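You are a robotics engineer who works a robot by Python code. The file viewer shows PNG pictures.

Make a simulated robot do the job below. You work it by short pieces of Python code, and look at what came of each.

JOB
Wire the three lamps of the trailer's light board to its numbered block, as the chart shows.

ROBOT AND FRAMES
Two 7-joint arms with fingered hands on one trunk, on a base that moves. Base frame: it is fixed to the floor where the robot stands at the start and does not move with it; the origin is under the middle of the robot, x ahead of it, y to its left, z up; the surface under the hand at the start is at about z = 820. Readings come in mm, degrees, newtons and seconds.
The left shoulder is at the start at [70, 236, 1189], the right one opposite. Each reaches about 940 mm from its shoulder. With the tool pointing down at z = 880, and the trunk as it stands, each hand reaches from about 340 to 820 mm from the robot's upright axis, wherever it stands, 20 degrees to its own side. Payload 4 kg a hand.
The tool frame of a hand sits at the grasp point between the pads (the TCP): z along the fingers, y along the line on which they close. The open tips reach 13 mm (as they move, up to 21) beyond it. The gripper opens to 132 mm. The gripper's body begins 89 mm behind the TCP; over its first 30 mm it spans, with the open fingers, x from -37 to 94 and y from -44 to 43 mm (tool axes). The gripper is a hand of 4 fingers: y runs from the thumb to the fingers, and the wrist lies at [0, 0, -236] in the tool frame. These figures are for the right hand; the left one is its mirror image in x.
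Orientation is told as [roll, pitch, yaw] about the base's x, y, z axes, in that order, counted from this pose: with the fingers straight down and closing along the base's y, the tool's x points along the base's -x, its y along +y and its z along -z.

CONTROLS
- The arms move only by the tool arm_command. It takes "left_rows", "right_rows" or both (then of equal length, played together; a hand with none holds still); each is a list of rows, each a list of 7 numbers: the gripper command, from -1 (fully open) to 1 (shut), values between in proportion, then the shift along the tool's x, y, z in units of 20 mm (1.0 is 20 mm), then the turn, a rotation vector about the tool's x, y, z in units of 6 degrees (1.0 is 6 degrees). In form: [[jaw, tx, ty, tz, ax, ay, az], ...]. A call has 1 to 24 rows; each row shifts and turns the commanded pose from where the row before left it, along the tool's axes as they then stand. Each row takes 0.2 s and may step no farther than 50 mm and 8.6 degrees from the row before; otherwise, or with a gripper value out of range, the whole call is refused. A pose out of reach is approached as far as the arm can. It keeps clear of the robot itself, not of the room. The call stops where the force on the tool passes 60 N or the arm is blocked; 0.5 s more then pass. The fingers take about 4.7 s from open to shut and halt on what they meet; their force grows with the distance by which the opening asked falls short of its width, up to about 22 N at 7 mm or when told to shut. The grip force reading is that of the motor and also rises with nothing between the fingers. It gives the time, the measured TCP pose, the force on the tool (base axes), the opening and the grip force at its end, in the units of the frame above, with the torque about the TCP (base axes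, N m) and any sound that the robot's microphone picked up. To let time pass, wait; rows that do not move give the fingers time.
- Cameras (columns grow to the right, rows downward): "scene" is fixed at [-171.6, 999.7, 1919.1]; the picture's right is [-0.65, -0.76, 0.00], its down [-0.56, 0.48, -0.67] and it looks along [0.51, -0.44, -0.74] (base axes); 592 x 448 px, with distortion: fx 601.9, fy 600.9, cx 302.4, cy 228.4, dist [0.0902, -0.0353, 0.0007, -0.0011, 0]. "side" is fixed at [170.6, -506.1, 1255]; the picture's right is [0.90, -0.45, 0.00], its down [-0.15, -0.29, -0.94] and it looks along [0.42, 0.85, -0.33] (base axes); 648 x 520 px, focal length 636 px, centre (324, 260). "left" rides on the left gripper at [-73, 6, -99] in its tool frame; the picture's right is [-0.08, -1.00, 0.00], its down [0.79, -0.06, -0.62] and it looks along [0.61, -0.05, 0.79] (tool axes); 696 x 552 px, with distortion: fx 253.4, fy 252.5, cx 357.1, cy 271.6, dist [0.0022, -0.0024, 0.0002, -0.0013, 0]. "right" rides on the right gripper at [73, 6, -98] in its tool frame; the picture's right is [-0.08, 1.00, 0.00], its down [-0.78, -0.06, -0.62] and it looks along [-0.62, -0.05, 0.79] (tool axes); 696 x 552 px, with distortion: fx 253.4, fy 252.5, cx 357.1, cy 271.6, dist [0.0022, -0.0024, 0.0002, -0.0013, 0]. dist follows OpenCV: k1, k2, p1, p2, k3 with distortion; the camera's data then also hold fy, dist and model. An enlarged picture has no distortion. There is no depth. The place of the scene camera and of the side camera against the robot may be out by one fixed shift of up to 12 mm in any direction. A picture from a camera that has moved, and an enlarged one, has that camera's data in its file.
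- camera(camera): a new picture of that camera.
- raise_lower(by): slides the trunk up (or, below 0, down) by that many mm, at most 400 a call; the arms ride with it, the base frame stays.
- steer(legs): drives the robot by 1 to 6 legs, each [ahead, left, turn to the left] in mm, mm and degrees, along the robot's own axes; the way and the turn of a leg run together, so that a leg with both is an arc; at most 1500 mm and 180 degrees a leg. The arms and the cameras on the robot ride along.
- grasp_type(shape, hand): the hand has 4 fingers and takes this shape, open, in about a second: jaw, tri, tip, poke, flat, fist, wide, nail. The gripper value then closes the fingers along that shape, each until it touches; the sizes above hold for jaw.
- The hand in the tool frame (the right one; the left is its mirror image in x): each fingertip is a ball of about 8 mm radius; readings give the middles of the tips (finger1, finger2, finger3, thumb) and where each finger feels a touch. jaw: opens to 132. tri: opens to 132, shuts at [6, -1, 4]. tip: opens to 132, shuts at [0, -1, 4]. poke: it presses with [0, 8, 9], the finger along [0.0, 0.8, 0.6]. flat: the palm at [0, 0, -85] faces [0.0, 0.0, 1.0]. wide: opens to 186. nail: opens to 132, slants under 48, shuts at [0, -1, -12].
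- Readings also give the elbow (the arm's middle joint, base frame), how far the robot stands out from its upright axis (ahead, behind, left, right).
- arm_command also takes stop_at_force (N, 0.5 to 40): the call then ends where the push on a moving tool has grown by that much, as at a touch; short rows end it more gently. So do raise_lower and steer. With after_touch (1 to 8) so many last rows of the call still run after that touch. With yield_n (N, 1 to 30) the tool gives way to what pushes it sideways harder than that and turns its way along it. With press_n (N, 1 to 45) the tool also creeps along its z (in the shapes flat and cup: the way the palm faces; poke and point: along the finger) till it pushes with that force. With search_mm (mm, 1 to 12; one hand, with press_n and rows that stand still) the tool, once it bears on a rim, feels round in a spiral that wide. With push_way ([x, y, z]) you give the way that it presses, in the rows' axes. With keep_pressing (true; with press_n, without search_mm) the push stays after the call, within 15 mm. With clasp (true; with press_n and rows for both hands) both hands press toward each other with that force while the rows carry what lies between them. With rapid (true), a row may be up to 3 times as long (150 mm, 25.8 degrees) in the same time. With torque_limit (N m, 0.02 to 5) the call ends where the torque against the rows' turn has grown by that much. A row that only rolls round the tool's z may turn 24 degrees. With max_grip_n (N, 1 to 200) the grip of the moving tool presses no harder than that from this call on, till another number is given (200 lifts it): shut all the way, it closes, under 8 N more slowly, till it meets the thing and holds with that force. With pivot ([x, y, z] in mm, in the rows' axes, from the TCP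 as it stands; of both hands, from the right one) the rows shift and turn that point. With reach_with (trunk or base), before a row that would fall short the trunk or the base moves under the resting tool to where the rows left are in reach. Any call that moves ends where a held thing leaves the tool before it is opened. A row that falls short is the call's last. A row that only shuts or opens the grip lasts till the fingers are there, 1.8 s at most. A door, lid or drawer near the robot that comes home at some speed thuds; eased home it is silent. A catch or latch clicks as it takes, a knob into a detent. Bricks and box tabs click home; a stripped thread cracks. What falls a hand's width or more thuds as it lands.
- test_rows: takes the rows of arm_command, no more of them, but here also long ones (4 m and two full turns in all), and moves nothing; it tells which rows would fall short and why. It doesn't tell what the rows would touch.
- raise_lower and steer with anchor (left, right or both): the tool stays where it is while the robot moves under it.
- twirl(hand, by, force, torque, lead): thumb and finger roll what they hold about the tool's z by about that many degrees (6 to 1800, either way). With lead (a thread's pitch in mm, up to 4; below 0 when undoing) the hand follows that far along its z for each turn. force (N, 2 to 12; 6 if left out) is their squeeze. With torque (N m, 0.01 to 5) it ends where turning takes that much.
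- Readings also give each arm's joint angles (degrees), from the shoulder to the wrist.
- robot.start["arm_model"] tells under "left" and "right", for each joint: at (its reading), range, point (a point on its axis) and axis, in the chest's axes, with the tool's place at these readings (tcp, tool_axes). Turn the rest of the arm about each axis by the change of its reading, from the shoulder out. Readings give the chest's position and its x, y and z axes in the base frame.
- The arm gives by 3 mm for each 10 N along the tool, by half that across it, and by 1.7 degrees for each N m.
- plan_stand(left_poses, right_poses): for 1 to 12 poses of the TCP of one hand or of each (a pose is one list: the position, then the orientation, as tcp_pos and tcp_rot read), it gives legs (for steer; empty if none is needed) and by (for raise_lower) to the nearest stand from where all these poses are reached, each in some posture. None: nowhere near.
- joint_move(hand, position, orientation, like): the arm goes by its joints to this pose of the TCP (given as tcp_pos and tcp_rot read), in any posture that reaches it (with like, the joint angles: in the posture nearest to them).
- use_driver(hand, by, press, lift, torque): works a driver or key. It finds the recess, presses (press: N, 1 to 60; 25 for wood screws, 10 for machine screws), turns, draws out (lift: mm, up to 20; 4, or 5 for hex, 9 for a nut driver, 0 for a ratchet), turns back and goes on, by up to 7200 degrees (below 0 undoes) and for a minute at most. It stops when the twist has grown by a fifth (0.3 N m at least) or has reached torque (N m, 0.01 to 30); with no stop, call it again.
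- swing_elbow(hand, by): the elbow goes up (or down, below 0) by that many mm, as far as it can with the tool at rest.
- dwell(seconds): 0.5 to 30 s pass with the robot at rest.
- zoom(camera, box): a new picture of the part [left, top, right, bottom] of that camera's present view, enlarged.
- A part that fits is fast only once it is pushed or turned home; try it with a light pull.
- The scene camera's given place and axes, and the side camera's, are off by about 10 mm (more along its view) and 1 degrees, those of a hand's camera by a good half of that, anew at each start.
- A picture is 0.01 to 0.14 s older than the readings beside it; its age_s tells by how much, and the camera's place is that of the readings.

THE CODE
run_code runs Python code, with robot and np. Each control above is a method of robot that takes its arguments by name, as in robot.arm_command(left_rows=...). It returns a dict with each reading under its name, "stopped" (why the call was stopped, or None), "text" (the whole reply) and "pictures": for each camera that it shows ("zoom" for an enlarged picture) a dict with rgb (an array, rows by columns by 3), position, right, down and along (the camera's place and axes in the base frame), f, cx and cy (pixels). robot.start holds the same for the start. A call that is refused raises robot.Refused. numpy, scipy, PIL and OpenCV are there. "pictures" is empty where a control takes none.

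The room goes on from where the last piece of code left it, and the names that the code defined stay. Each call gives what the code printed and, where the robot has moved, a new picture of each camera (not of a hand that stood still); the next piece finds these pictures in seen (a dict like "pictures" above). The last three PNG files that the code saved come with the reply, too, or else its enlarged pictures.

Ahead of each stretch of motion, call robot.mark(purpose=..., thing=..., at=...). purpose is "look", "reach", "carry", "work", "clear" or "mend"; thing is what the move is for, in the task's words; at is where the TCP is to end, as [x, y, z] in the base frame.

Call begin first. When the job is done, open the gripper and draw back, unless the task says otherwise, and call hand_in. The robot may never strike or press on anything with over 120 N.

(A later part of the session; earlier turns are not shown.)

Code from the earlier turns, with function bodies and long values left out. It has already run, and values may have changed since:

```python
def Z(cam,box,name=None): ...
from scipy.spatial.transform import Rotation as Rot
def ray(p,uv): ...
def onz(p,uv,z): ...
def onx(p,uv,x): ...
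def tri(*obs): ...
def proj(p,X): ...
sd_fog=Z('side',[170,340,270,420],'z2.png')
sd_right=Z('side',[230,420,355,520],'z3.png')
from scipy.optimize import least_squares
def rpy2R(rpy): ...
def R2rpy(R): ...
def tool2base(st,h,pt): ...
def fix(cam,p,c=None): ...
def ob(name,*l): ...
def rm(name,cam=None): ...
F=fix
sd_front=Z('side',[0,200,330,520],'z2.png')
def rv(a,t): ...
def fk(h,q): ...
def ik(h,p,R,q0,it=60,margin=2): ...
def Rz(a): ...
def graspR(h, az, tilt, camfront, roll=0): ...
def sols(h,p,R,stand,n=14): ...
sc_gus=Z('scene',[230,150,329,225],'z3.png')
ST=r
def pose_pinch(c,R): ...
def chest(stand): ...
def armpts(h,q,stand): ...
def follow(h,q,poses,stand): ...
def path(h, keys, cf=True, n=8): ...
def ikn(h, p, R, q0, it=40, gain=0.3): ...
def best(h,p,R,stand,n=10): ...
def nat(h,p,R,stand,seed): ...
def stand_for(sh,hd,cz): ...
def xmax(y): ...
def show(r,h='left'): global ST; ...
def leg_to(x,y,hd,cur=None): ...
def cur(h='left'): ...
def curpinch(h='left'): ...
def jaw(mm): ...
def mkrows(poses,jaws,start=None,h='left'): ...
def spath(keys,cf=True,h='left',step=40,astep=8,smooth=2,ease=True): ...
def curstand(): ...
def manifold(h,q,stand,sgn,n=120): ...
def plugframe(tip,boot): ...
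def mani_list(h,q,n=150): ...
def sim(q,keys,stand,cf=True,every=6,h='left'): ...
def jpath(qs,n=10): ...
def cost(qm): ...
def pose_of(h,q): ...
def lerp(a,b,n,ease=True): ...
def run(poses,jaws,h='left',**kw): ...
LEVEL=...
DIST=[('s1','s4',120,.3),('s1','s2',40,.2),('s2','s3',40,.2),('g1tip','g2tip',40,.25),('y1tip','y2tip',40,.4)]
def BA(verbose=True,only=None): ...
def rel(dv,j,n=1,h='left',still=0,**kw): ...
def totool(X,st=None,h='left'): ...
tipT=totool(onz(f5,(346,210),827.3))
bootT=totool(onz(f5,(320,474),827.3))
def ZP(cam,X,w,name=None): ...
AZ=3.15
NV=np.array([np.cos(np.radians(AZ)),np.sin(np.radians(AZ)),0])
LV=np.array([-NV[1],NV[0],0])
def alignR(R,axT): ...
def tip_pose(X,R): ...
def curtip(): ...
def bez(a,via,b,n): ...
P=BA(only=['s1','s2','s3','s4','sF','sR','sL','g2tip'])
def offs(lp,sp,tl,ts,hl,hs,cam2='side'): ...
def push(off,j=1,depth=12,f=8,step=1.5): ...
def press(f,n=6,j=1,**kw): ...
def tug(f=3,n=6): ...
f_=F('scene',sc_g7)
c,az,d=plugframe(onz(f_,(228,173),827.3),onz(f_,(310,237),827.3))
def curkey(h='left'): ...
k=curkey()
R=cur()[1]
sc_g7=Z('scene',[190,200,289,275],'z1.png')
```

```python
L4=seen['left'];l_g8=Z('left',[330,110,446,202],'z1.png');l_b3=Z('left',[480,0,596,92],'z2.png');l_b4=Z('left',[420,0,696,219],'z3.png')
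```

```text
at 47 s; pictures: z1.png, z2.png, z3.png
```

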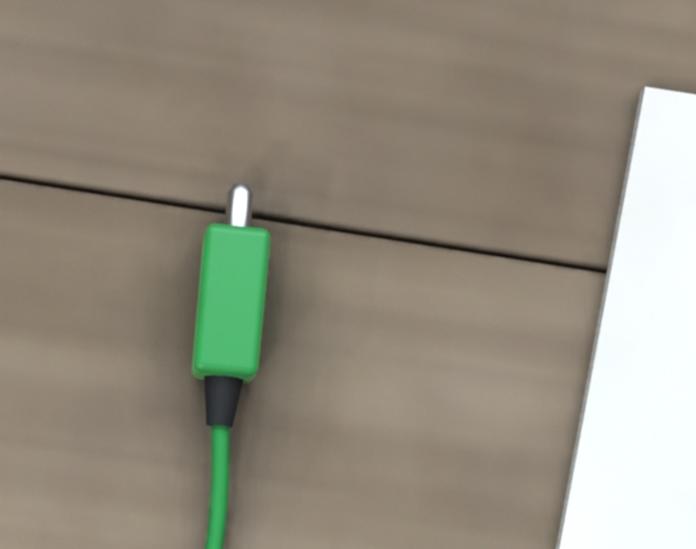

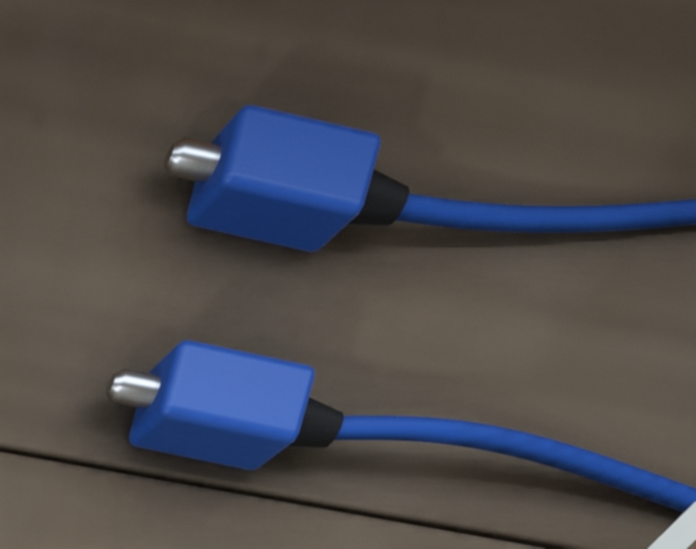

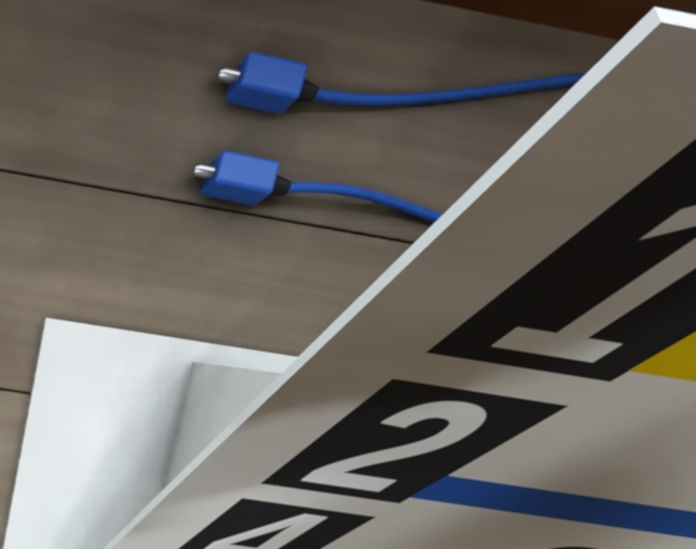

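```python
ob('b1tip',('left',l_b3,(170,160)));ob('b2tip',('left',l_b3,(112,388)),('scene',sc_gus,(95,174)))
ob('b1boot',('left',l_b3,(401,205)),('scene',sc_gus,(128,78)));ob('b2boot',('left',l_b3,(336,427)),('scene',sc_gus,(183,123)))
ob('g3tip',('left',l_g8,(241,184)),('scene',sc_g7,(228,173)));ob('g3boot',('left',l_g8,(220.5,425)),('scene',sc_g7,(310,237)))
ob('chBL',('left',l_g8,(646,87)));LEVEL[1]+=['g3tip','g3boot'];DIST.append(('b1tip','b2tip',40,.4))
P=BA(only=['b1tip','b1boot','b2tip','b2boot','g3tip','g3boot','chBL'])
print('gusset',onz(F('left',l_b4),(192,363),824).round(),'table back',onz(F('left',l_b4),(520,18),820).round())
c,az,d=plugframe(P['g3tip'],P['g3boot']);print(c,az)
Rg=graspR('left',az,25,True,0);gc=c-3*d;gc[2]=831.2
keys=[curkey(),(gc+[-15,0,90],az,25,0),(gc+[0,0,22],az,25,0)]
sim(ST['left_joint angles'],keys,curstand())
r=run(spath(keys,step=32),jaw(28));print(gc)
l_g9=Z('left',[240,130,480,320],'z1.png')
```

```text
scene [ -7.56  12.66 -10.72  -0.22  -0.52  -1.1 ]
side [ 1.04  1.62 -1.9   0.06  0.1   0.17]
left [ 3.2   1.53 -6.39 -0.27 -0.34 -0.17]
right [-1.84 -2.44 -1.52 -0.46 -0.67  0.36]
last shots [[-0.05  0.39  0.11 -0.02 -0.   -0.01]
 [ 0.37 -1.03 -0.42  0.02  0.01  0.  ]
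 [-0.16  0.2   0.14 -0.01 -0.01 -0.02]]
b1tip [838.  392.7 827.9] [('le', 0.5), ('sc', 0.5), ('le', 0.3)]
b1boot [840.  343.2 827.6] [('le', 0.3), ('sc', 0.5)]
b2tip [797.9 391.6 827.6] [('le', 0.3), ('sc', 0.2)]
b2boot [800.3 342.3 827.6] [('le', 0.2), ('sc', 0.3)]
g3tip [683.2 528.4 827.6] [('le', 0.2), ('sc', 0.3)]
g3boot [634.1 523.  827.7] [('le', 0.1), ('sc', 0.3)]
chBL [720.2 446.1 823.9] [('le', 0.1), ('sc', 0.4), ('le', 0.3), ('le', 0.1)]
gusset [715. 363. 824.] table back [896. 250. 820.]
[658.647 525.679 827.64 ] 6.313756852322403
      [650. 526. 875.] [ 29.  -4.  54.  78.  38. -62.  30.] 0.1 el [ 247.  352. 1125.]
      [654. 526. 857.] [ 30.  -4.  57.  74.  35. -59.  31.] 0.0 el [ 251.  352. 1128.]
t 49.7 stopped None
 pinch [655.4 525.1 853.9] rot [0.1, -25.2, 6.3] F [-0.7, 0.1, 0.1] T [-0.02, 0.0, -0.01] open 28.8 grip 0.1
 q [27.6, -4.5, 53.7, 76.4, 33.3, -60.7, 35.6] elbow [237.0, 359.7, 1119.3] base [-89.5, 264.6, -27.6] chest [-85.0, 266.1, 1418.6]
 tips [[-22.9, 101.8, -12.2], [-0.2, 21.6, 4.9], [22.6, 101.9, -12.1], [-0.3, -23.6, 2.5]]
  left joints allow a turn about the tool's z of [360.0, -230.0]
[655.665 525.349 831.2  ]
at 50 s; pictures: scene, left, side, z1.png
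```

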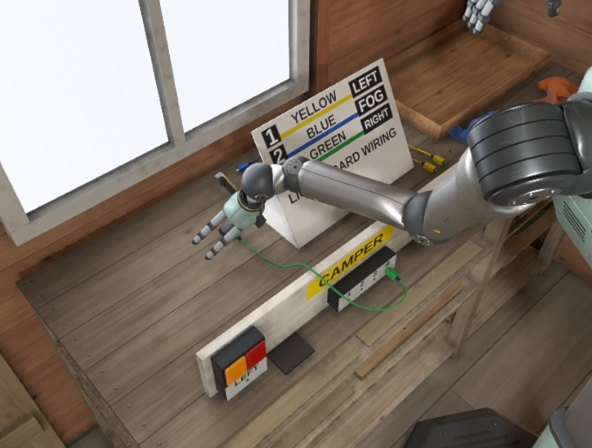

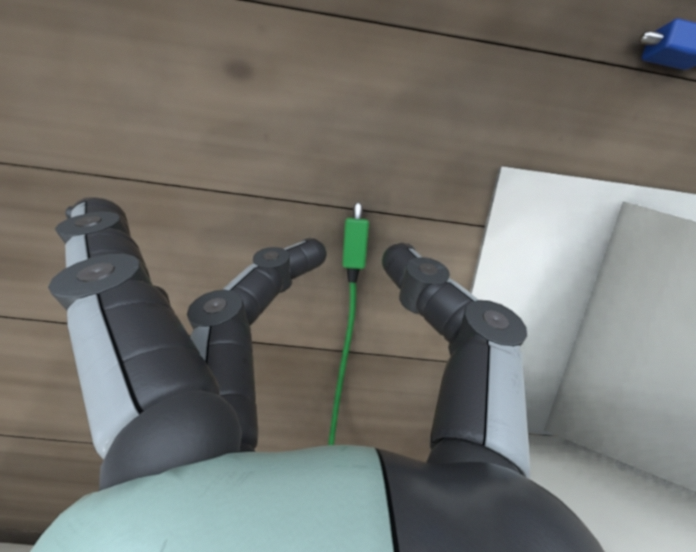

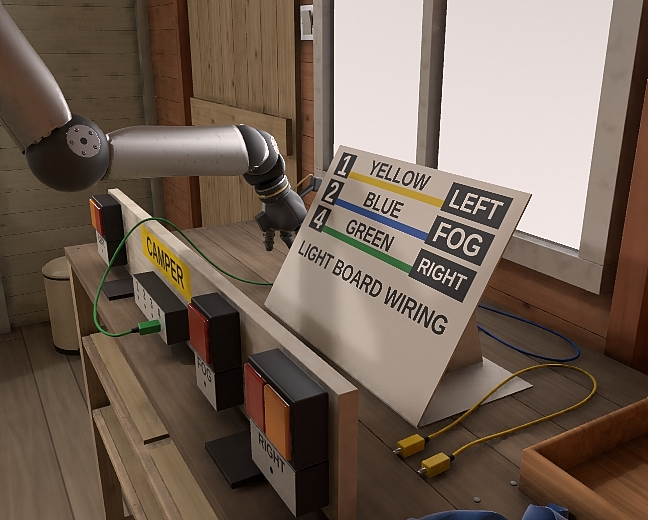

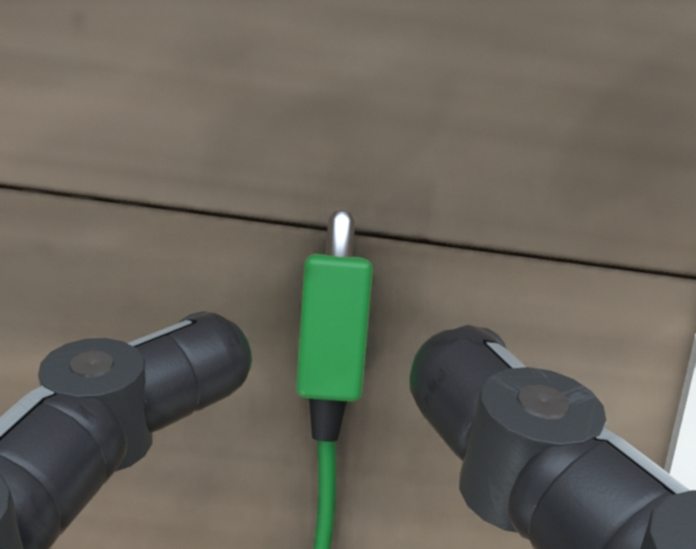

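```python
def pick(lz,tipuv,bootuv,op=28,back=3,z=830.8,tilt=25,roll=0):
    f_=F('left',lz);c,az,d=plugframe(onz(f_,tipuv,827.4),onz(f_,bootuv,827.4));print('plug',c,az)
    Rg=graspR('left',az,tilt,True,roll);gc=c-back*d;gc[2]=z
    n=max(3,int(np.linalg.norm(gc-curpinch())/5))
    run(lerp(cur(),pose_pinch(gc,Rg),n),jaw(op),stop_at_force=3);print('aim',gc)
    return gc,az
gc,az=pick(l_g9,(342,212),(325,439))
if np.linalg.norm(curpinch()-gc)<2.5:
    r=show(robot.arm_command(left_rows=[[1,0,0,0,0,0,0]]*2))
l_g10=Z('left',[240,130,480,320],'z1.png')
```

```text
plug [658.358 524.955 827.4  ] 5.95570160654104
t 51.1 stopped None
 pinch [654.7 525.7 831.5] rot [0.1, -25.3, 6.2] F [0.4, -0.5, 0.1] T [0.0, 0.01, 0.01] open 28.8 grip 0.1
 q [28.2, -4.5, 56.8, 72.8, 29.4, -57.3, 36.8] elbow [242.2, 361.3, 1120.7] base [-89.5, 264.6, -27.6] chest [-85.0, 266.1, 1418.6]
 tips [[-22.9, 101.8, -12.2], [-0.2, 21.6, 4.9], [22.6, 101.9, -12.1], [-0.3, -23.6, 2.5]]
  left joints allow a turn about the tool's z of [360.0, -230.0]
aim [655.375 524.644 830.8  ]
t 52.8 stopped None
 pinch [654.6 526.1 831.3] rot [0.1, -25.3, 6.2] F [-0.5, -0.1, -1.5] T [0.0, 0.0, -0.01] open 11.8 grip 9.8
 q [28.2, -4.5, 56.8, 72.8, 29.4, -57.3, 36.8] elbow [242.2, 361.3, 1120.7] base [-89.5, 264.6, -27.6] chest [-84.9, 266.1, 1418.6]
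 tips [[-23.1, 90.6, -3.4], [0.0, 11.5, 4.4], [22.9, 93.0, -2.6], [0.3, -15.0, 2.6]]
  left_mean force [0.02, -0.52, 0.33]
  left_touch [None, [0.2, 5.9, 4.3], None, [-0.3, -8.3, 3.2]]
  right_mean force [-0.05, 0.17, -0.02]
  left joints allow a turn about the tool's z of [360.0, -230.0]
at 53 s; pictures: scene, left, side, z1.png
```

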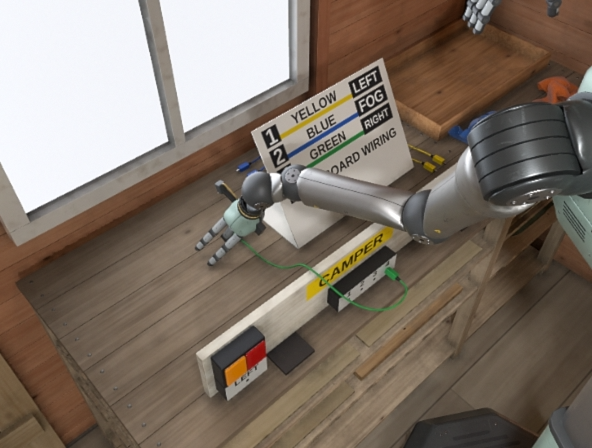

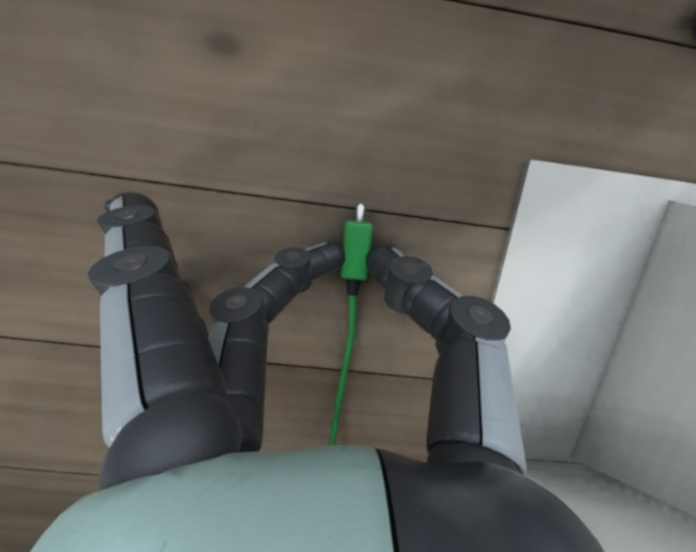

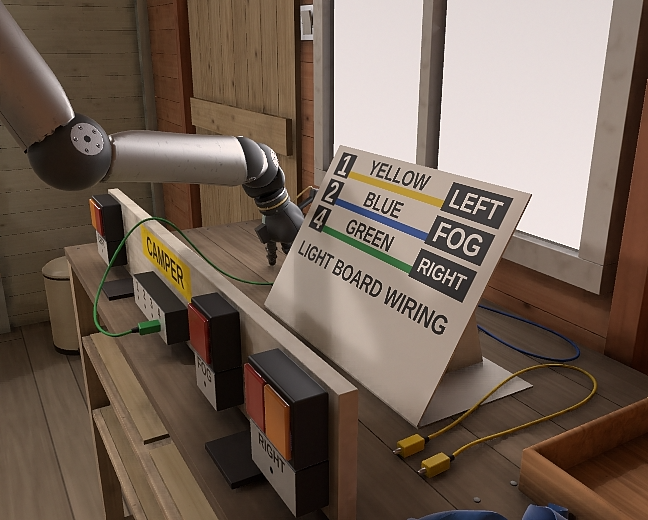

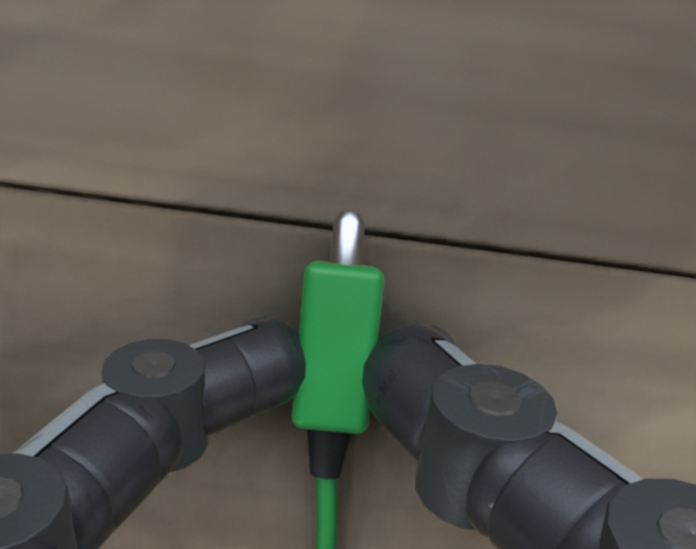

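```python
def inhand(lz,tuv,buv):
    global tipT,bootT
    f5=F('left',lz);tipT=totool(onz(f5,tuv,827.3));bootT=totool(onz(f5,buv,827.3));print('tipT',tipT,'bootT',bootT,np.linalg.norm(tipT-bootT))
inhand(l_g10,(350,212),(326,477))
robot.mark(purpose='carry',thing='green plug to RIGHT lamp',at=[310,-34,873])
k=curkey()
keys=[k,(k[0]+[-15,0,90],)+k[1:],([530,515,1030],AZ,25,0),([495,440,1050],AZ,25,0)]
sim(ST['left_joint angles'],keys,curstand())
r=run(spath(keys,step=28),1)
b0=ST['robot x, y, heading']
r=show(robot.steer(legs=[leg_to(-340,170,b0[2]),leg_to(-325,-90,b0[2],cur=(-340,170,b0[2]))]))
l_g11=Z('left',[240,130,480,320],'z1.png')
```

```text
tipT [-23.201  -0.564  19.925] bootT [22.291  0.347 -1.577] 50.32587747750783
      [ 545.  512. 1016.] [  -2.   20.   15.  115.   70. -102.   43.] 0.3 el [ 160.  538. 1094.]
      [ 493.  440. 1054.] [  -8.   35.   -4.  130.   65. -108.   76.] 0.0 el [ 166.  619. 1133.]
t 55.9 stopped None
 pinch [ 496.9  440.1 1050.5] rot [-0.1, -24.8, 3.2] F [0.6, 0.3, -0.5] T [-0.03, -0.02, -0.05] open 11.0 grip 9.9
 q [-8.2, 33.6, -2.9, 130.4, 60.5, -107.7, 78.3] elbow [161.1, 617.1, 1126.5] base [-89.5, 264.6, -27.6] chest [-85.2, 266.7, 1418.8]
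 tips [[-23.4, 76.0, 5.0], [0.0, 11.5, 4.4], [23.1, 76.3, 3.7], [0.3, -15.0, 2.6]]
  left_touch [None, [-0.8, 5.7, 5.0], None, [-0.2, -7.9, 3.2]]
  left joints allow a turn about the tool's z of [270.0, -100.0]
t 59.8 stopped None
 pinch [ 275.4   89.2 1049.4] rot [0.1, -24.9, 3.7] F [-0.9, 0.8, -0.5] T [0.01, -0.02, -0.04] open 10.9 grip 9.7
 q [-8.2, 33.5, -2.7, 130.3, 60.6, -107.7, 78.0] elbow [-65.2, 263.3, 1127.7] base [-309.5, -86.8, -27.0] chest [-305.1, -90.0, 1419.2]
 tips [[-23.4, 77.0, 4.4], [0.0, 11.5, 4.4], [23.1, 76.3, 3.7], [0.3, -15.0, 2.6]]
  left_touch [None, [0.3, 6.0, 4.8], None, [-0.2, -8.3, 2.8]]
at 60 s; pictures: scene, right, left, side, z1.png
```

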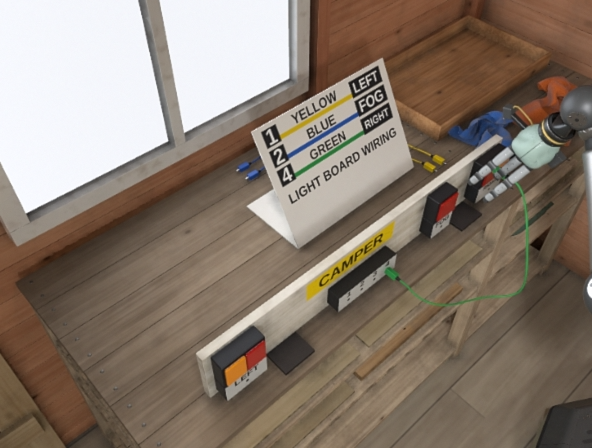

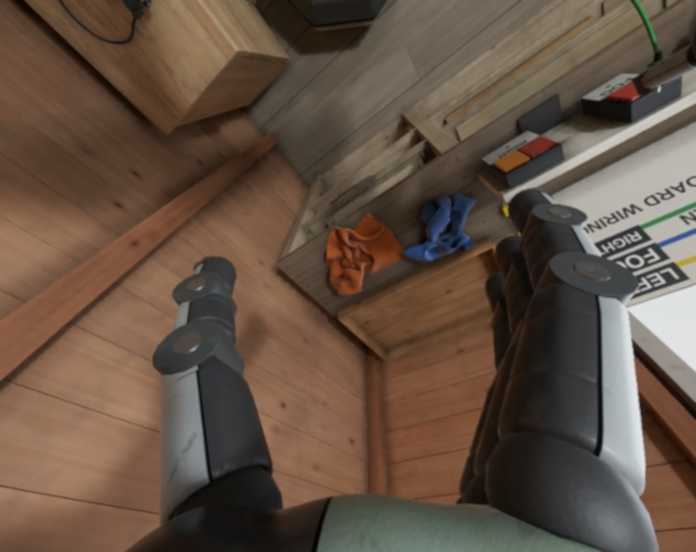

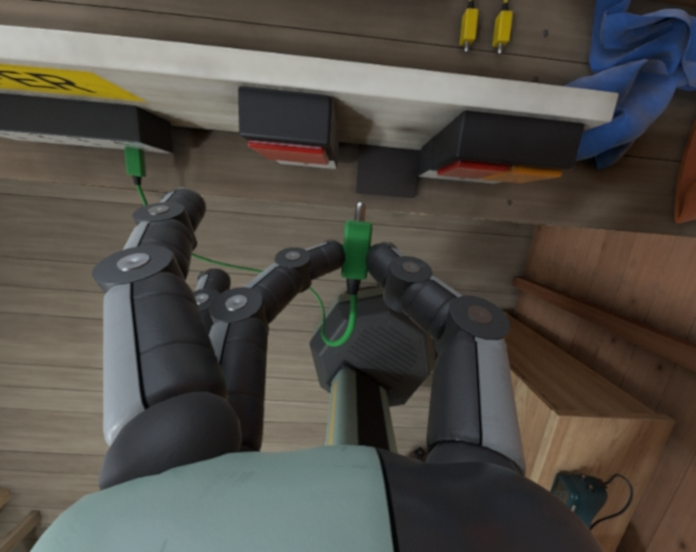

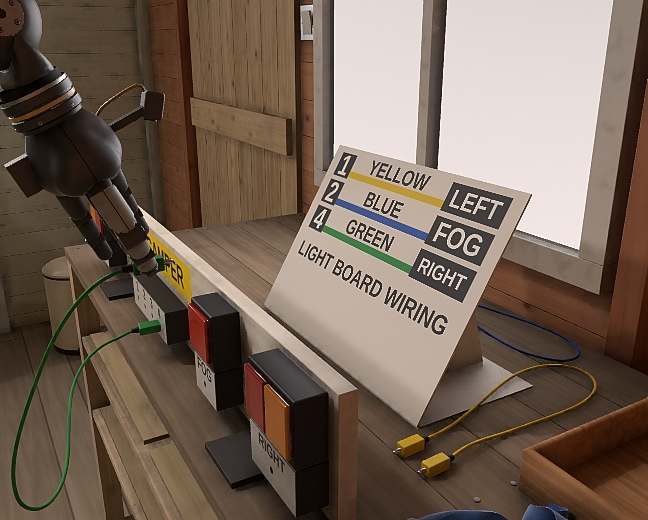

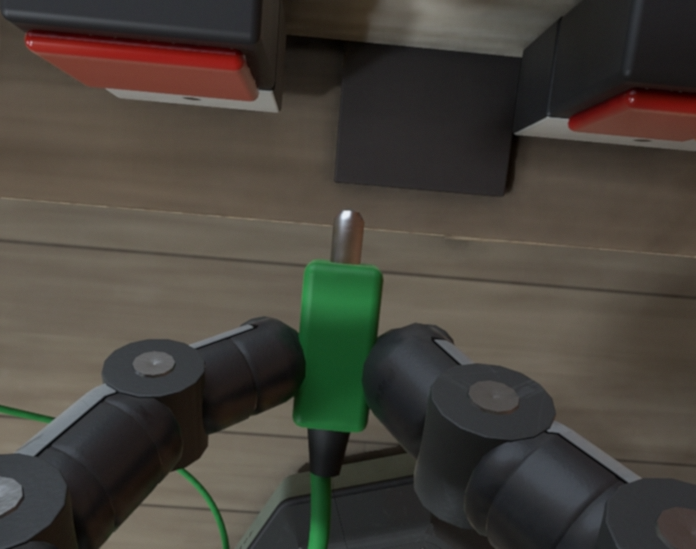

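```python
L5=seen['left']
ob('sF',('left',l_g11,(193,99)));ob('sR',('left',l_g11,(642,141)))
P=BA(only=['sF','sR'])
def onface(p,uv,off=0):
    o,d=ray(p,uv);return o+d*((P['s4']-o)@NV+off)/(d@NV)
def nlz(X,s): v=np.array(X)-P[s];return np.round([v@NV,v@LV,v[2]],1)
fs=F('side',sd_right)
print([nlz(onface(fs,uv),'sR') for uv in [(114,203),(343,507),(338,275)]])
fs=F('side',sd_fog)
print([nlz(onface(fs,uv),'sF') for uv in [(176,291),(303,462),(288,221)]])
fs=F('side',sd_front)
print('lens TL',nlz(tri((fs,(398,267)),(F('left',l_g11),(633,97)))[0],'sR'),'lamp top',nlz(onface(fs,(403,254)),'sR'))
a=ZP('side',curpinch(),108,'z1.png');print(proj(F('side',a),curtip()),proj(F('side',a),tool2base(ST,'left',bootT)))
l_y2=Z('left',[440,0,696,203],'z2.png')
```

```text
scene [ -7.31  12.79 -10.2   -0.21  -0.53  -1.09]
side [ 0.82  1.36 -1.25  0.05  0.11  0.17]
left [ 3.22  1.47 -6.56 -0.29 -0.33 -0.17]
right [-1.62 -2.59 -1.45 -0.46 -0.67  0.37]
last shots [[ 0.26 -1.04 -0.42  0.02  0.    0.  ]
 [-0.24  0.2   0.17 -0.01 -0.01 -0.03]
 [ 0.56  0.07 -0.23  0.    0.03  0.01]]
sF [342.5 153.5 865.8] [('sc', 0.2), ('si', 0.1), ('le', 0.1)]
sR [352.6 -31.1 865.6] [('sc', 0.5), ('si', 0.1), ('le', 0.4)]
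[array([  0.2,  48.3, -18.5]), array([  0.2, -50.2, -17.9]), array([  0.2, -50.1,  30.2])]
[array([  0.2,  32.3, -17.5]), array([  0.2, -35.7, -17.9]), array([  0.2, -36.3,  31. ])]
lens TL [-3.2 45.  93.3] lamp top [  0.2  46.2 100.2]
[498.126 257.975] [187.647 307.888]
at 63 s; pictures: z1.png, z2.png
```

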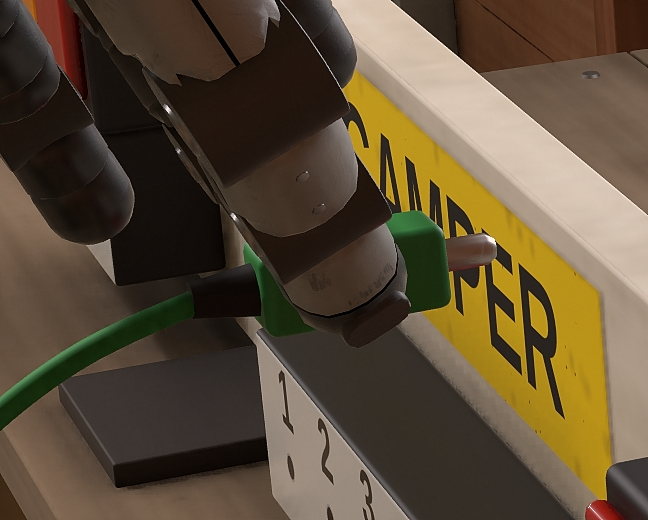

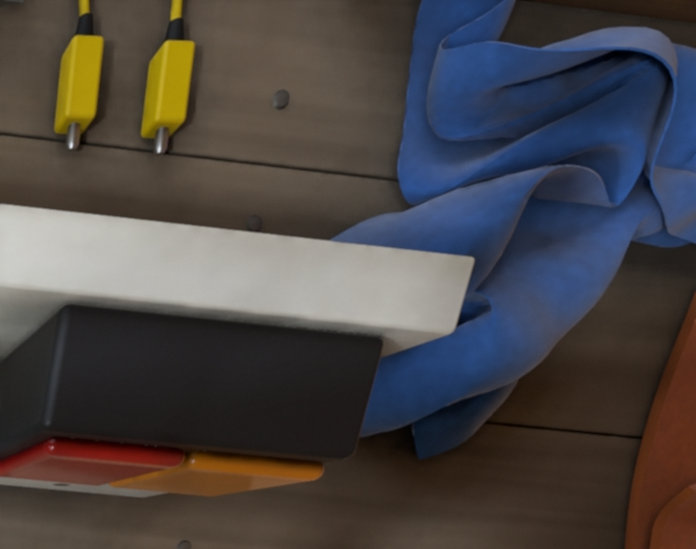

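```python
tipT=tipT+cur()[1].T@[0,0,1.0]
def approach(s,roll,so=22,n=11,bulge=40):
    Ri=alignR(graspR('left',AZ,25,True,roll),tipT-bootT)
    tgt=tip_pose(P[s]-so*NV,Ri)
    ps=bez(cur(),tgt[0]-bulge*NV+[0,0,20],tgt,n)
    q,e=follow('left',np.array(ST['left_joint angles']),ps,curstand())[-1];print(q.round(),e)
    t=robot.test_rows(left_rows=mkrows(ps,1))['text'];print(t.split('\n')[0])
    if t.startswith('every'):
        run(ps,1);print('tip rel',nlz(curtip(),s))
approach('sR',-8)
l_i1=Z('left',[270,120,450,263],'z1.png');sd_i1=ZP('side',P['sR']-30*NV,130,'z2.png');sc_i1=ZP('scene',P['sR']-20*NV,70,'z3.png')
```

```text
[  2. -17.  19. 101.  36. -68.  63.] 0.2298021029291813
every row is in reach
t 66.8 stopped None
 pinch [302.7 -33.2 869.8] rot [-8.7, -23.8, 7.6] F [0.2, 0.6, -0.1] T [0.0, -0.03, -0.04] open 11.4 grip 9.9
 q [-4.1, -6.2, 11.0, 103.5, 19.0, -71.8, 90.6] elbow [-148.9, 59.0, 1073.2] base [-309.6, -86.7, -27.0] chest [-304.7, -90.2, 1420.3]
 tips [[-23.4, 77.0, 4.4], [0.0, 11.5, 4.4], [21.7, 77.2, 3.6], [0.3, -15.0, 2.6]]
  left_touch [None, [-0.3, 6.0, 4.7], None, [0.4, -7.9, 3.1]]
  left joints allow a turn about the tool's z of [360.0, -20.0]
tip rel [-22.4   0.5   0.6]
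at 67 s; pictures: scene, left, side, z1.png, z2.png, z3.png
```

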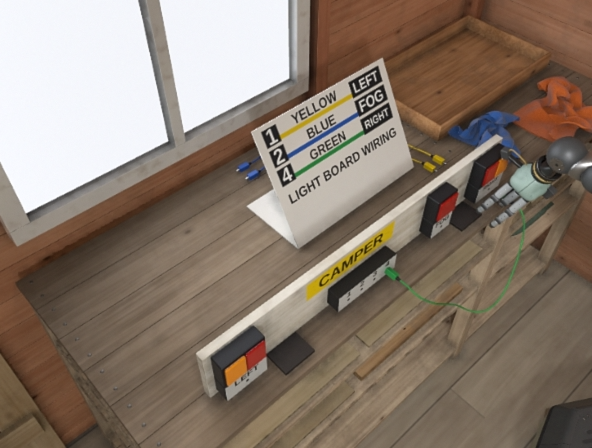

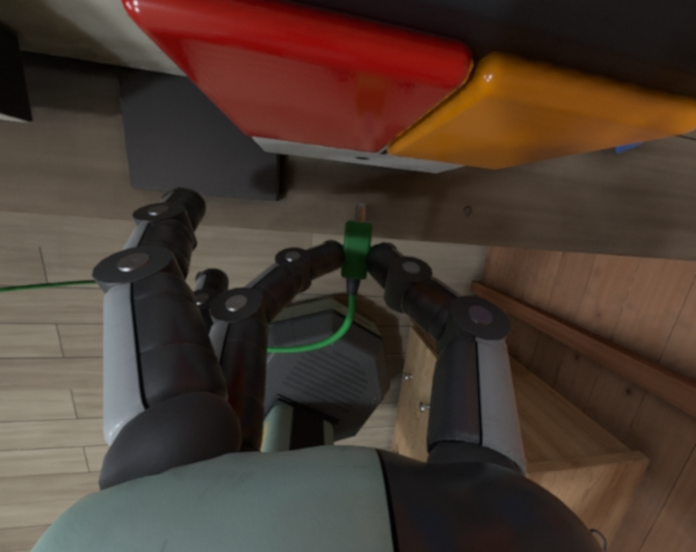

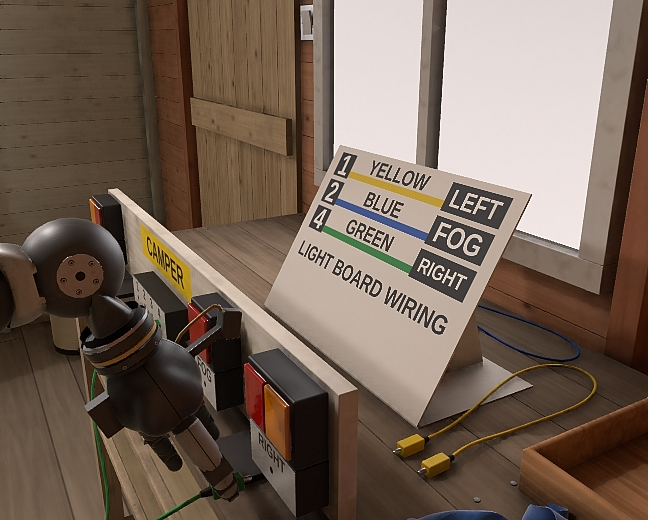

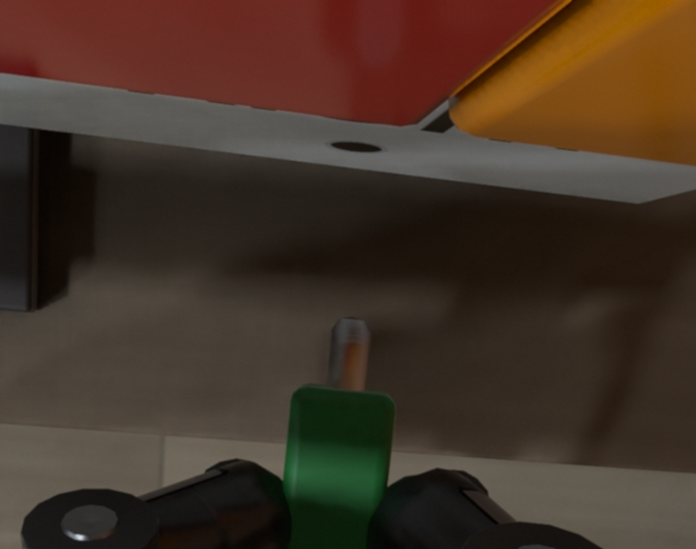

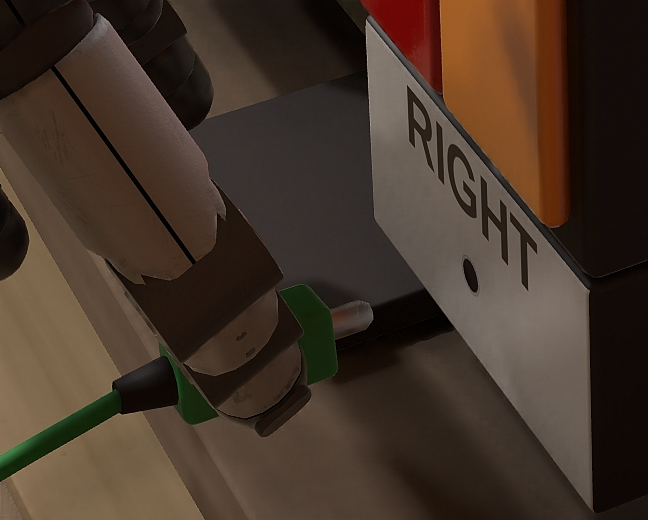

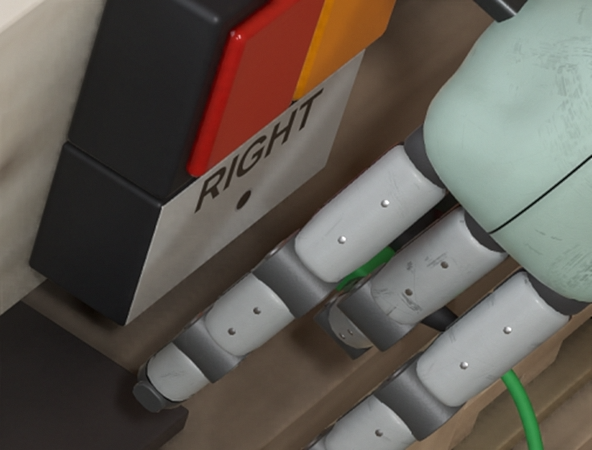

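```python
T,H=offs(l_i1,sd_i1,(351,319),(370,313),(356.5,146.5),(471,276))
B,e=tri((F('left',seen['left']),(352,294)),(F('side',sd_i1),(117,400)));v=T-B;print('axis',np.degrees(np.arctan2(v[1],v[0])),np.degrees(np.arcsin(v[2]/np.linalg.norm(v))),np.linalg.norm(v))
tipT=totool(T)
r=rel(H-T-3*NV,1,4)
print('off',nlz(curtip()-H+P['sR'],'sR'))
l_i2=Z('left',[270,120,450,263],'z1.png');sd_i2=ZP('side',P['sR']-20*NV,108,'z2.png')
print(proj(F('side',sd_i2),curtip()),proj(F('side',sd_i2),H))
```

```text
tip [331.  -33.8 866.2] [0.1, 0.1] hole [352.4 -31.4 865.5] [0.1, 0.1] offset n,l,z [21.5   1.22 -0.7 ] tipT [-24.141  -2.551  19.565]
axis 2.5499490129601865 -0.23173576524995781 49.449368044495756
t 68.2 stopped None
 pinch [320.8 -32.  868.8] rot [-8.7, -23.8, 7.6] F [0.4, -0.2, -0.1] T [-0.03, -0.04, 0.03] open 11.4 grip 9.7
 q [-1.4, -6.2, 12.7, 100.8, 17.9, -71.8, 90.2] elbow [-135.6, 52.2, 1070.7] base [-309.6, -86.7, -27.0] chest [-304.3, -90.3, 1420.3]
 tips [[-23.4, 77.0, 4.4], [0.0, 11.5, 4.4], [21.7, 77.2, 3.6], [0.3, -15.0, 2.6]]
  left_touch [None, [0.2, 6.2, 5.8], None, [0.7, -7.7, 3.5]]
  left joints allow a turn about the tool's z of [360.0, -20.0]
off [-3.4 -1.  -0.3]
[423.787 237.541] [440.203 225.62 ]
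at 69 s; pictures: scene, left, side, z1.png, z2.png
```

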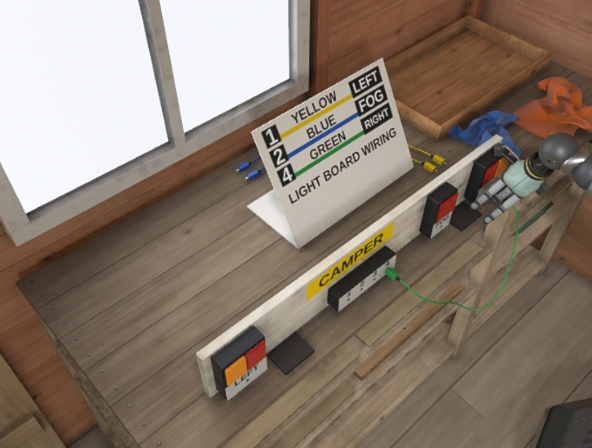

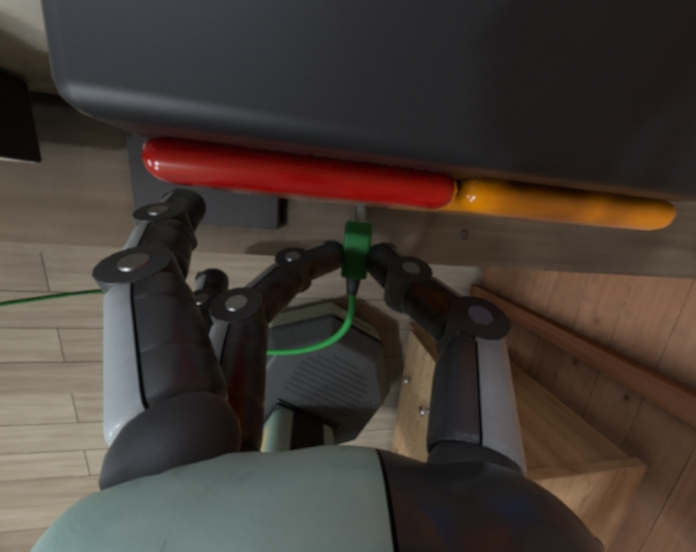

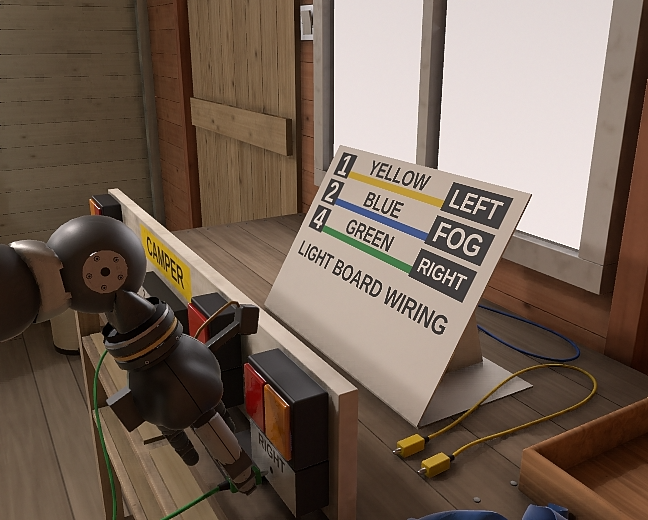

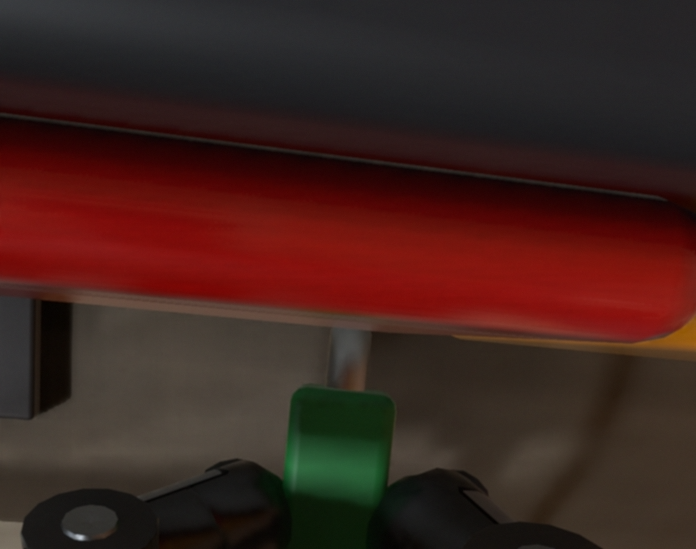

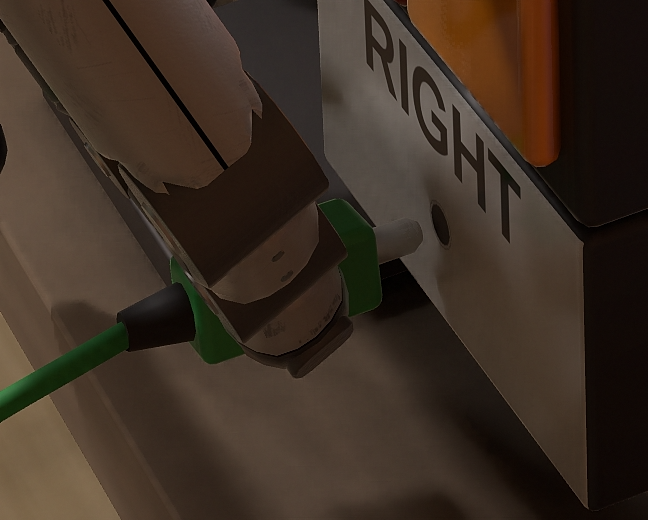

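```python
robot.mark(purpose='work',thing='green plug into RIGHT lamp',at=(cur()[0]+14*NV).tolist())
r=push(3.8*NV+0.5*LV+[0,0,0.1],depth=7,f=8)
dep=(curtip()-H)@NV;print('depth',dep)
if dep>3.5: r=press(16,7);print('depth',(curtip()-H)@NV)
sd_i3=ZP('side',P['sR']-20*NV,108,'z2.png')
```

```text
t 70.2 stopped None
 pinch [329.  -30.3 868. ] rot [-8.6, -23.6, 7.6] F [-5.9, -0.6, 0.9] T [-0.02, 0.0, -0.03] open 11.6 grip 21.8
 q [0.3, -6.1, 14.1, 99.2, 17.0, -72.0, 89.7] elbow [-126.3, 51.2, 1073.8] base [-309.6, -86.7, -27.0] chest [-306.3, -89.4, 1418.2]
 tips [[-23.4, 77.0, 4.4], [0.0, 11.5, 4.4], [22.6, 77.7, 3.3], [-0.5, -14.1, 2.3]]
  left_touch [None, [-0.5, 6.2, 3.7], None, [0.1, -8.4, 2.9]]
  left joints allow a turn about the tool's z of [360.0, -20.0]
depth 4.894681457076769
t 72.1 stopped None
 pinch [336. -30. 869.] rot [-8.6, -23.3, 7.4] F [-12.4, -1.2, 0.9] T [0.01, 0.06, -0.03] open 11.9 grip 22.4
 q [1.6, -5.9, 14.6, 97.8, 16.7, -72.1, 89.6] elbow [-116.9, 47.7, 1075.0] base [-309.6, -86.7, -27.0] chest [-307.8, -90.1, 1418.6]
 tips [[-23.4, 77.0, 4.4], [0.4, 10.8, 3.7], [22.6, 77.7, 3.3], [-0.5, -14.1, 2.3]]
  left_mean force [-10.61, -0.85, 1.18]
  left_touch [None, [0.5, 6.5, 3.7], None, [0.2, -8.4, 2.9]]
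  right_mean force [-0.24, 0.01, -0.02]
  left joints allow a turn about the tool's z of [360.0, -20.0]
  heard snap
['clock: 72.1', "left joints allow a turn about the tool's z of: [360.0, -20.0]", 'heard: snap']
depth 11.848817834416575
at 72 s; pictures: scene, left, side, z2.png
```

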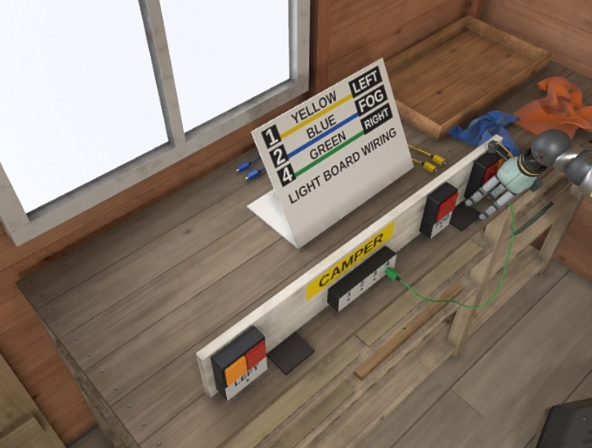

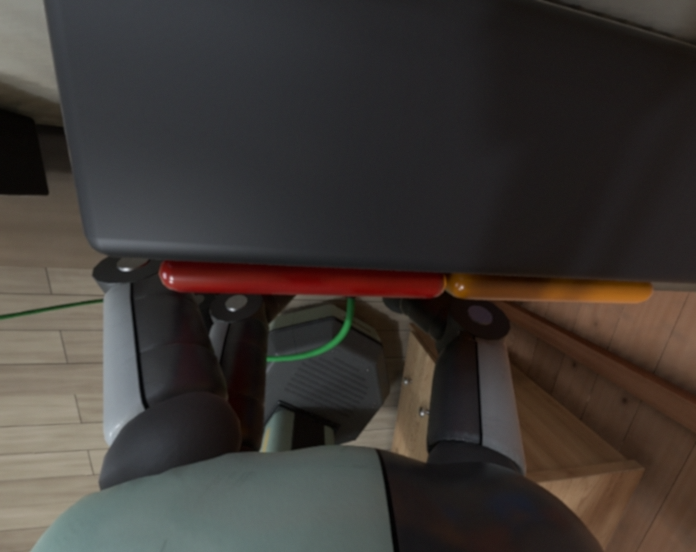

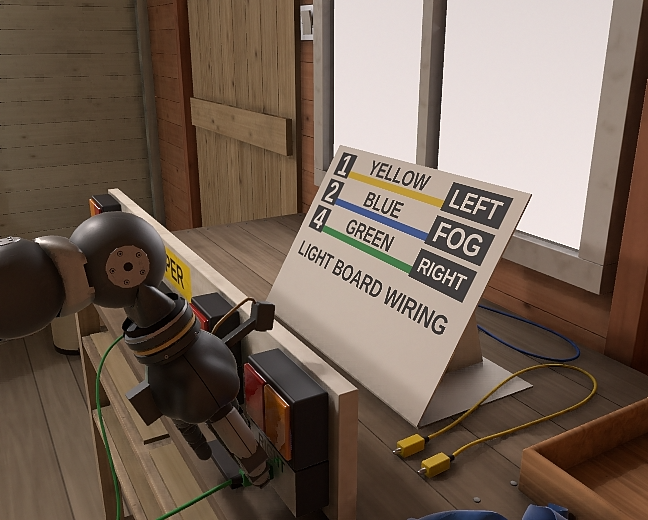

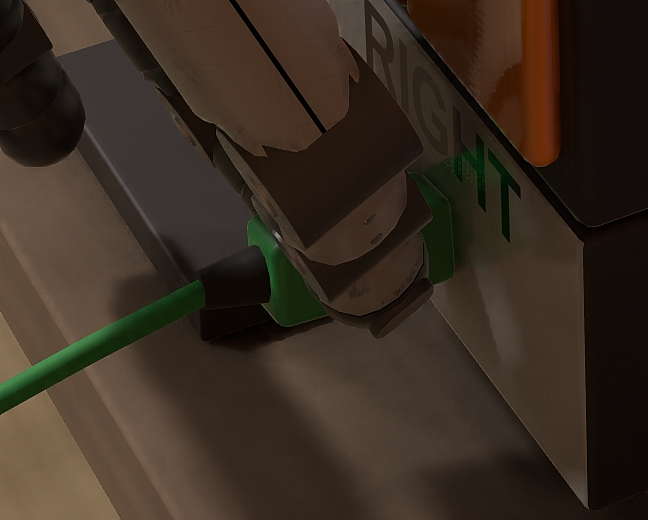

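```python
r=tug(1.5,5);dep=(curtip()-H)@NV;print('depth',dep)
a=ZP('side',P['sR']-20*NV,108,'z1.png')
if dep>8.5:
    robot.mark(purpose='clear',thing='green plug in RIGHT lamp',at=[290,-20,1040])
    r=show(robot.arm_command(left_rows=[[jaw(24),0,0,0,0,0,0]]))
    a=ZP('side',P['sR']-20*NV,108,'z2.png')
ob('y1tip',('left',l_y2,(73,150)));ob('y2tip',('left',l_y2,(161,153)));ob('y1boot',('left',l_y2,(85.5,13)));ob('y2boot',('left',l_y2,(176,18)))
P=BA(only=['y1tip','y2tip','y1boot','y2boot','chFR'])
```

```text
t 73.4 stopped None
 pinch [334.2 -29.3 868. ] rot [-9.0, -23.6, 7.6] F [4.5, -1.0, -1.5] T [0.01, -0.03, 0.0] open 12.0 grip 21.9
 q [0.8, -6.7, 15.1, 98.9, 16.5, -71.8, 89.3] elbow [-125.8, 45.8, 1076.2] base [-309.5, -86.7, -27.0] chest [-305.9, -89.6, 1419.4]
 tips [[-23.4, 77.0, 4.4], [0.4, 10.8, 3.7], [22.6, 77.7, 3.3], [-0.5, -14.1, 2.3]]
  left_mean force [0.94, -1.33, -0.93]
  left_touch [None, [0.3, 5.8, 4.3], None, [-0.3, -7.6, 3.2]]
  right_mean force [-0.2, -0.27, 0.0]
  left joints allow a turn about the tool's z of [360.0, -20.0]
depth 10.142166397074794
t 75.7 stopped None
 pinch [334.2 -29.3 867.7] rot [-9.0, -23.3, 7.7] F [-0.3, 0.3, 0.1] T [0.0, 0.0, 0.03] open 24.7 grip 0.1
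 q [1.1, -6.6, 15.1, 98.6, 16.6, -71.9, 89.3] elbow [-122.1, 42.6, 1075.7] base [-309.5, -86.7, -27.0] chest [-305.2, -89.1, 1420.1]
 tips [[-22.8, 96.6, -8.7], [-0.3, 20.8, 4.9], [23.0, 99.8, -11.1], [-0.3, -22.3, 4.3]]
  left_mean force [0.0, -0.22, 0.01]
  right_mean force [0.09, 0.01, -0.22]
  left joints allow a turn about the tool's z of [360.0, -20.0]
scene [ -7.32  12.86 -10.03  -0.21  -0.53  -1.1 ]
side [ 0.91  1.35 -1.24  0.05  0.11  0.16]
left [ 3.23  1.35 -6.55 -0.32 -0.33 -0.16]
right [-1.61 -2.53 -1.49 -0.47 -0.66  0.36]
last shots [[-0.23  0.19  0.11 -0.01 -0.01 -0.03]
 [ 0.59  0.   -0.26  0.    0.04  0.01]
 [-0.07  0.13  0.37 -0.03 -0.02  0.01]]
y1tip [501.6 -17.7 827.9] [('sc', 0.4), ('si', 0.8), ('ri', 0.4), ('le', 0.2), ('ri', 0.6), ('le', 0.8)]
y2tip [506.  -57.9 827.9] [('sc', 0.8), ('si', 0.5), ('ri', 0.6), ('le', 0.4), ('ri', 0.3), ('le', 0.9)]
y1boot [550.3 -12.2 827.9] [('sc', 1.0), ('si', 0.3), ('ri', 0.0), ('le', 0.2), ('ri', 0.5), ('le', 1.2)]
y2boot [554.8 -52.3 828. ] [('sc', 0.7), ('si', 0.2), ('ri', 0.1), ('le', 0.3), ('ri', 0.4), ('le', 1.0)]
chFR [554.   14.4 825. ] [('sc', 2.1), ('si', 0.7), ('ri', 0.3), ('le', 0.7), ('ri', 0.6)]
at 76 s; pictures: scene, left, side, z1.png, z2.png
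```

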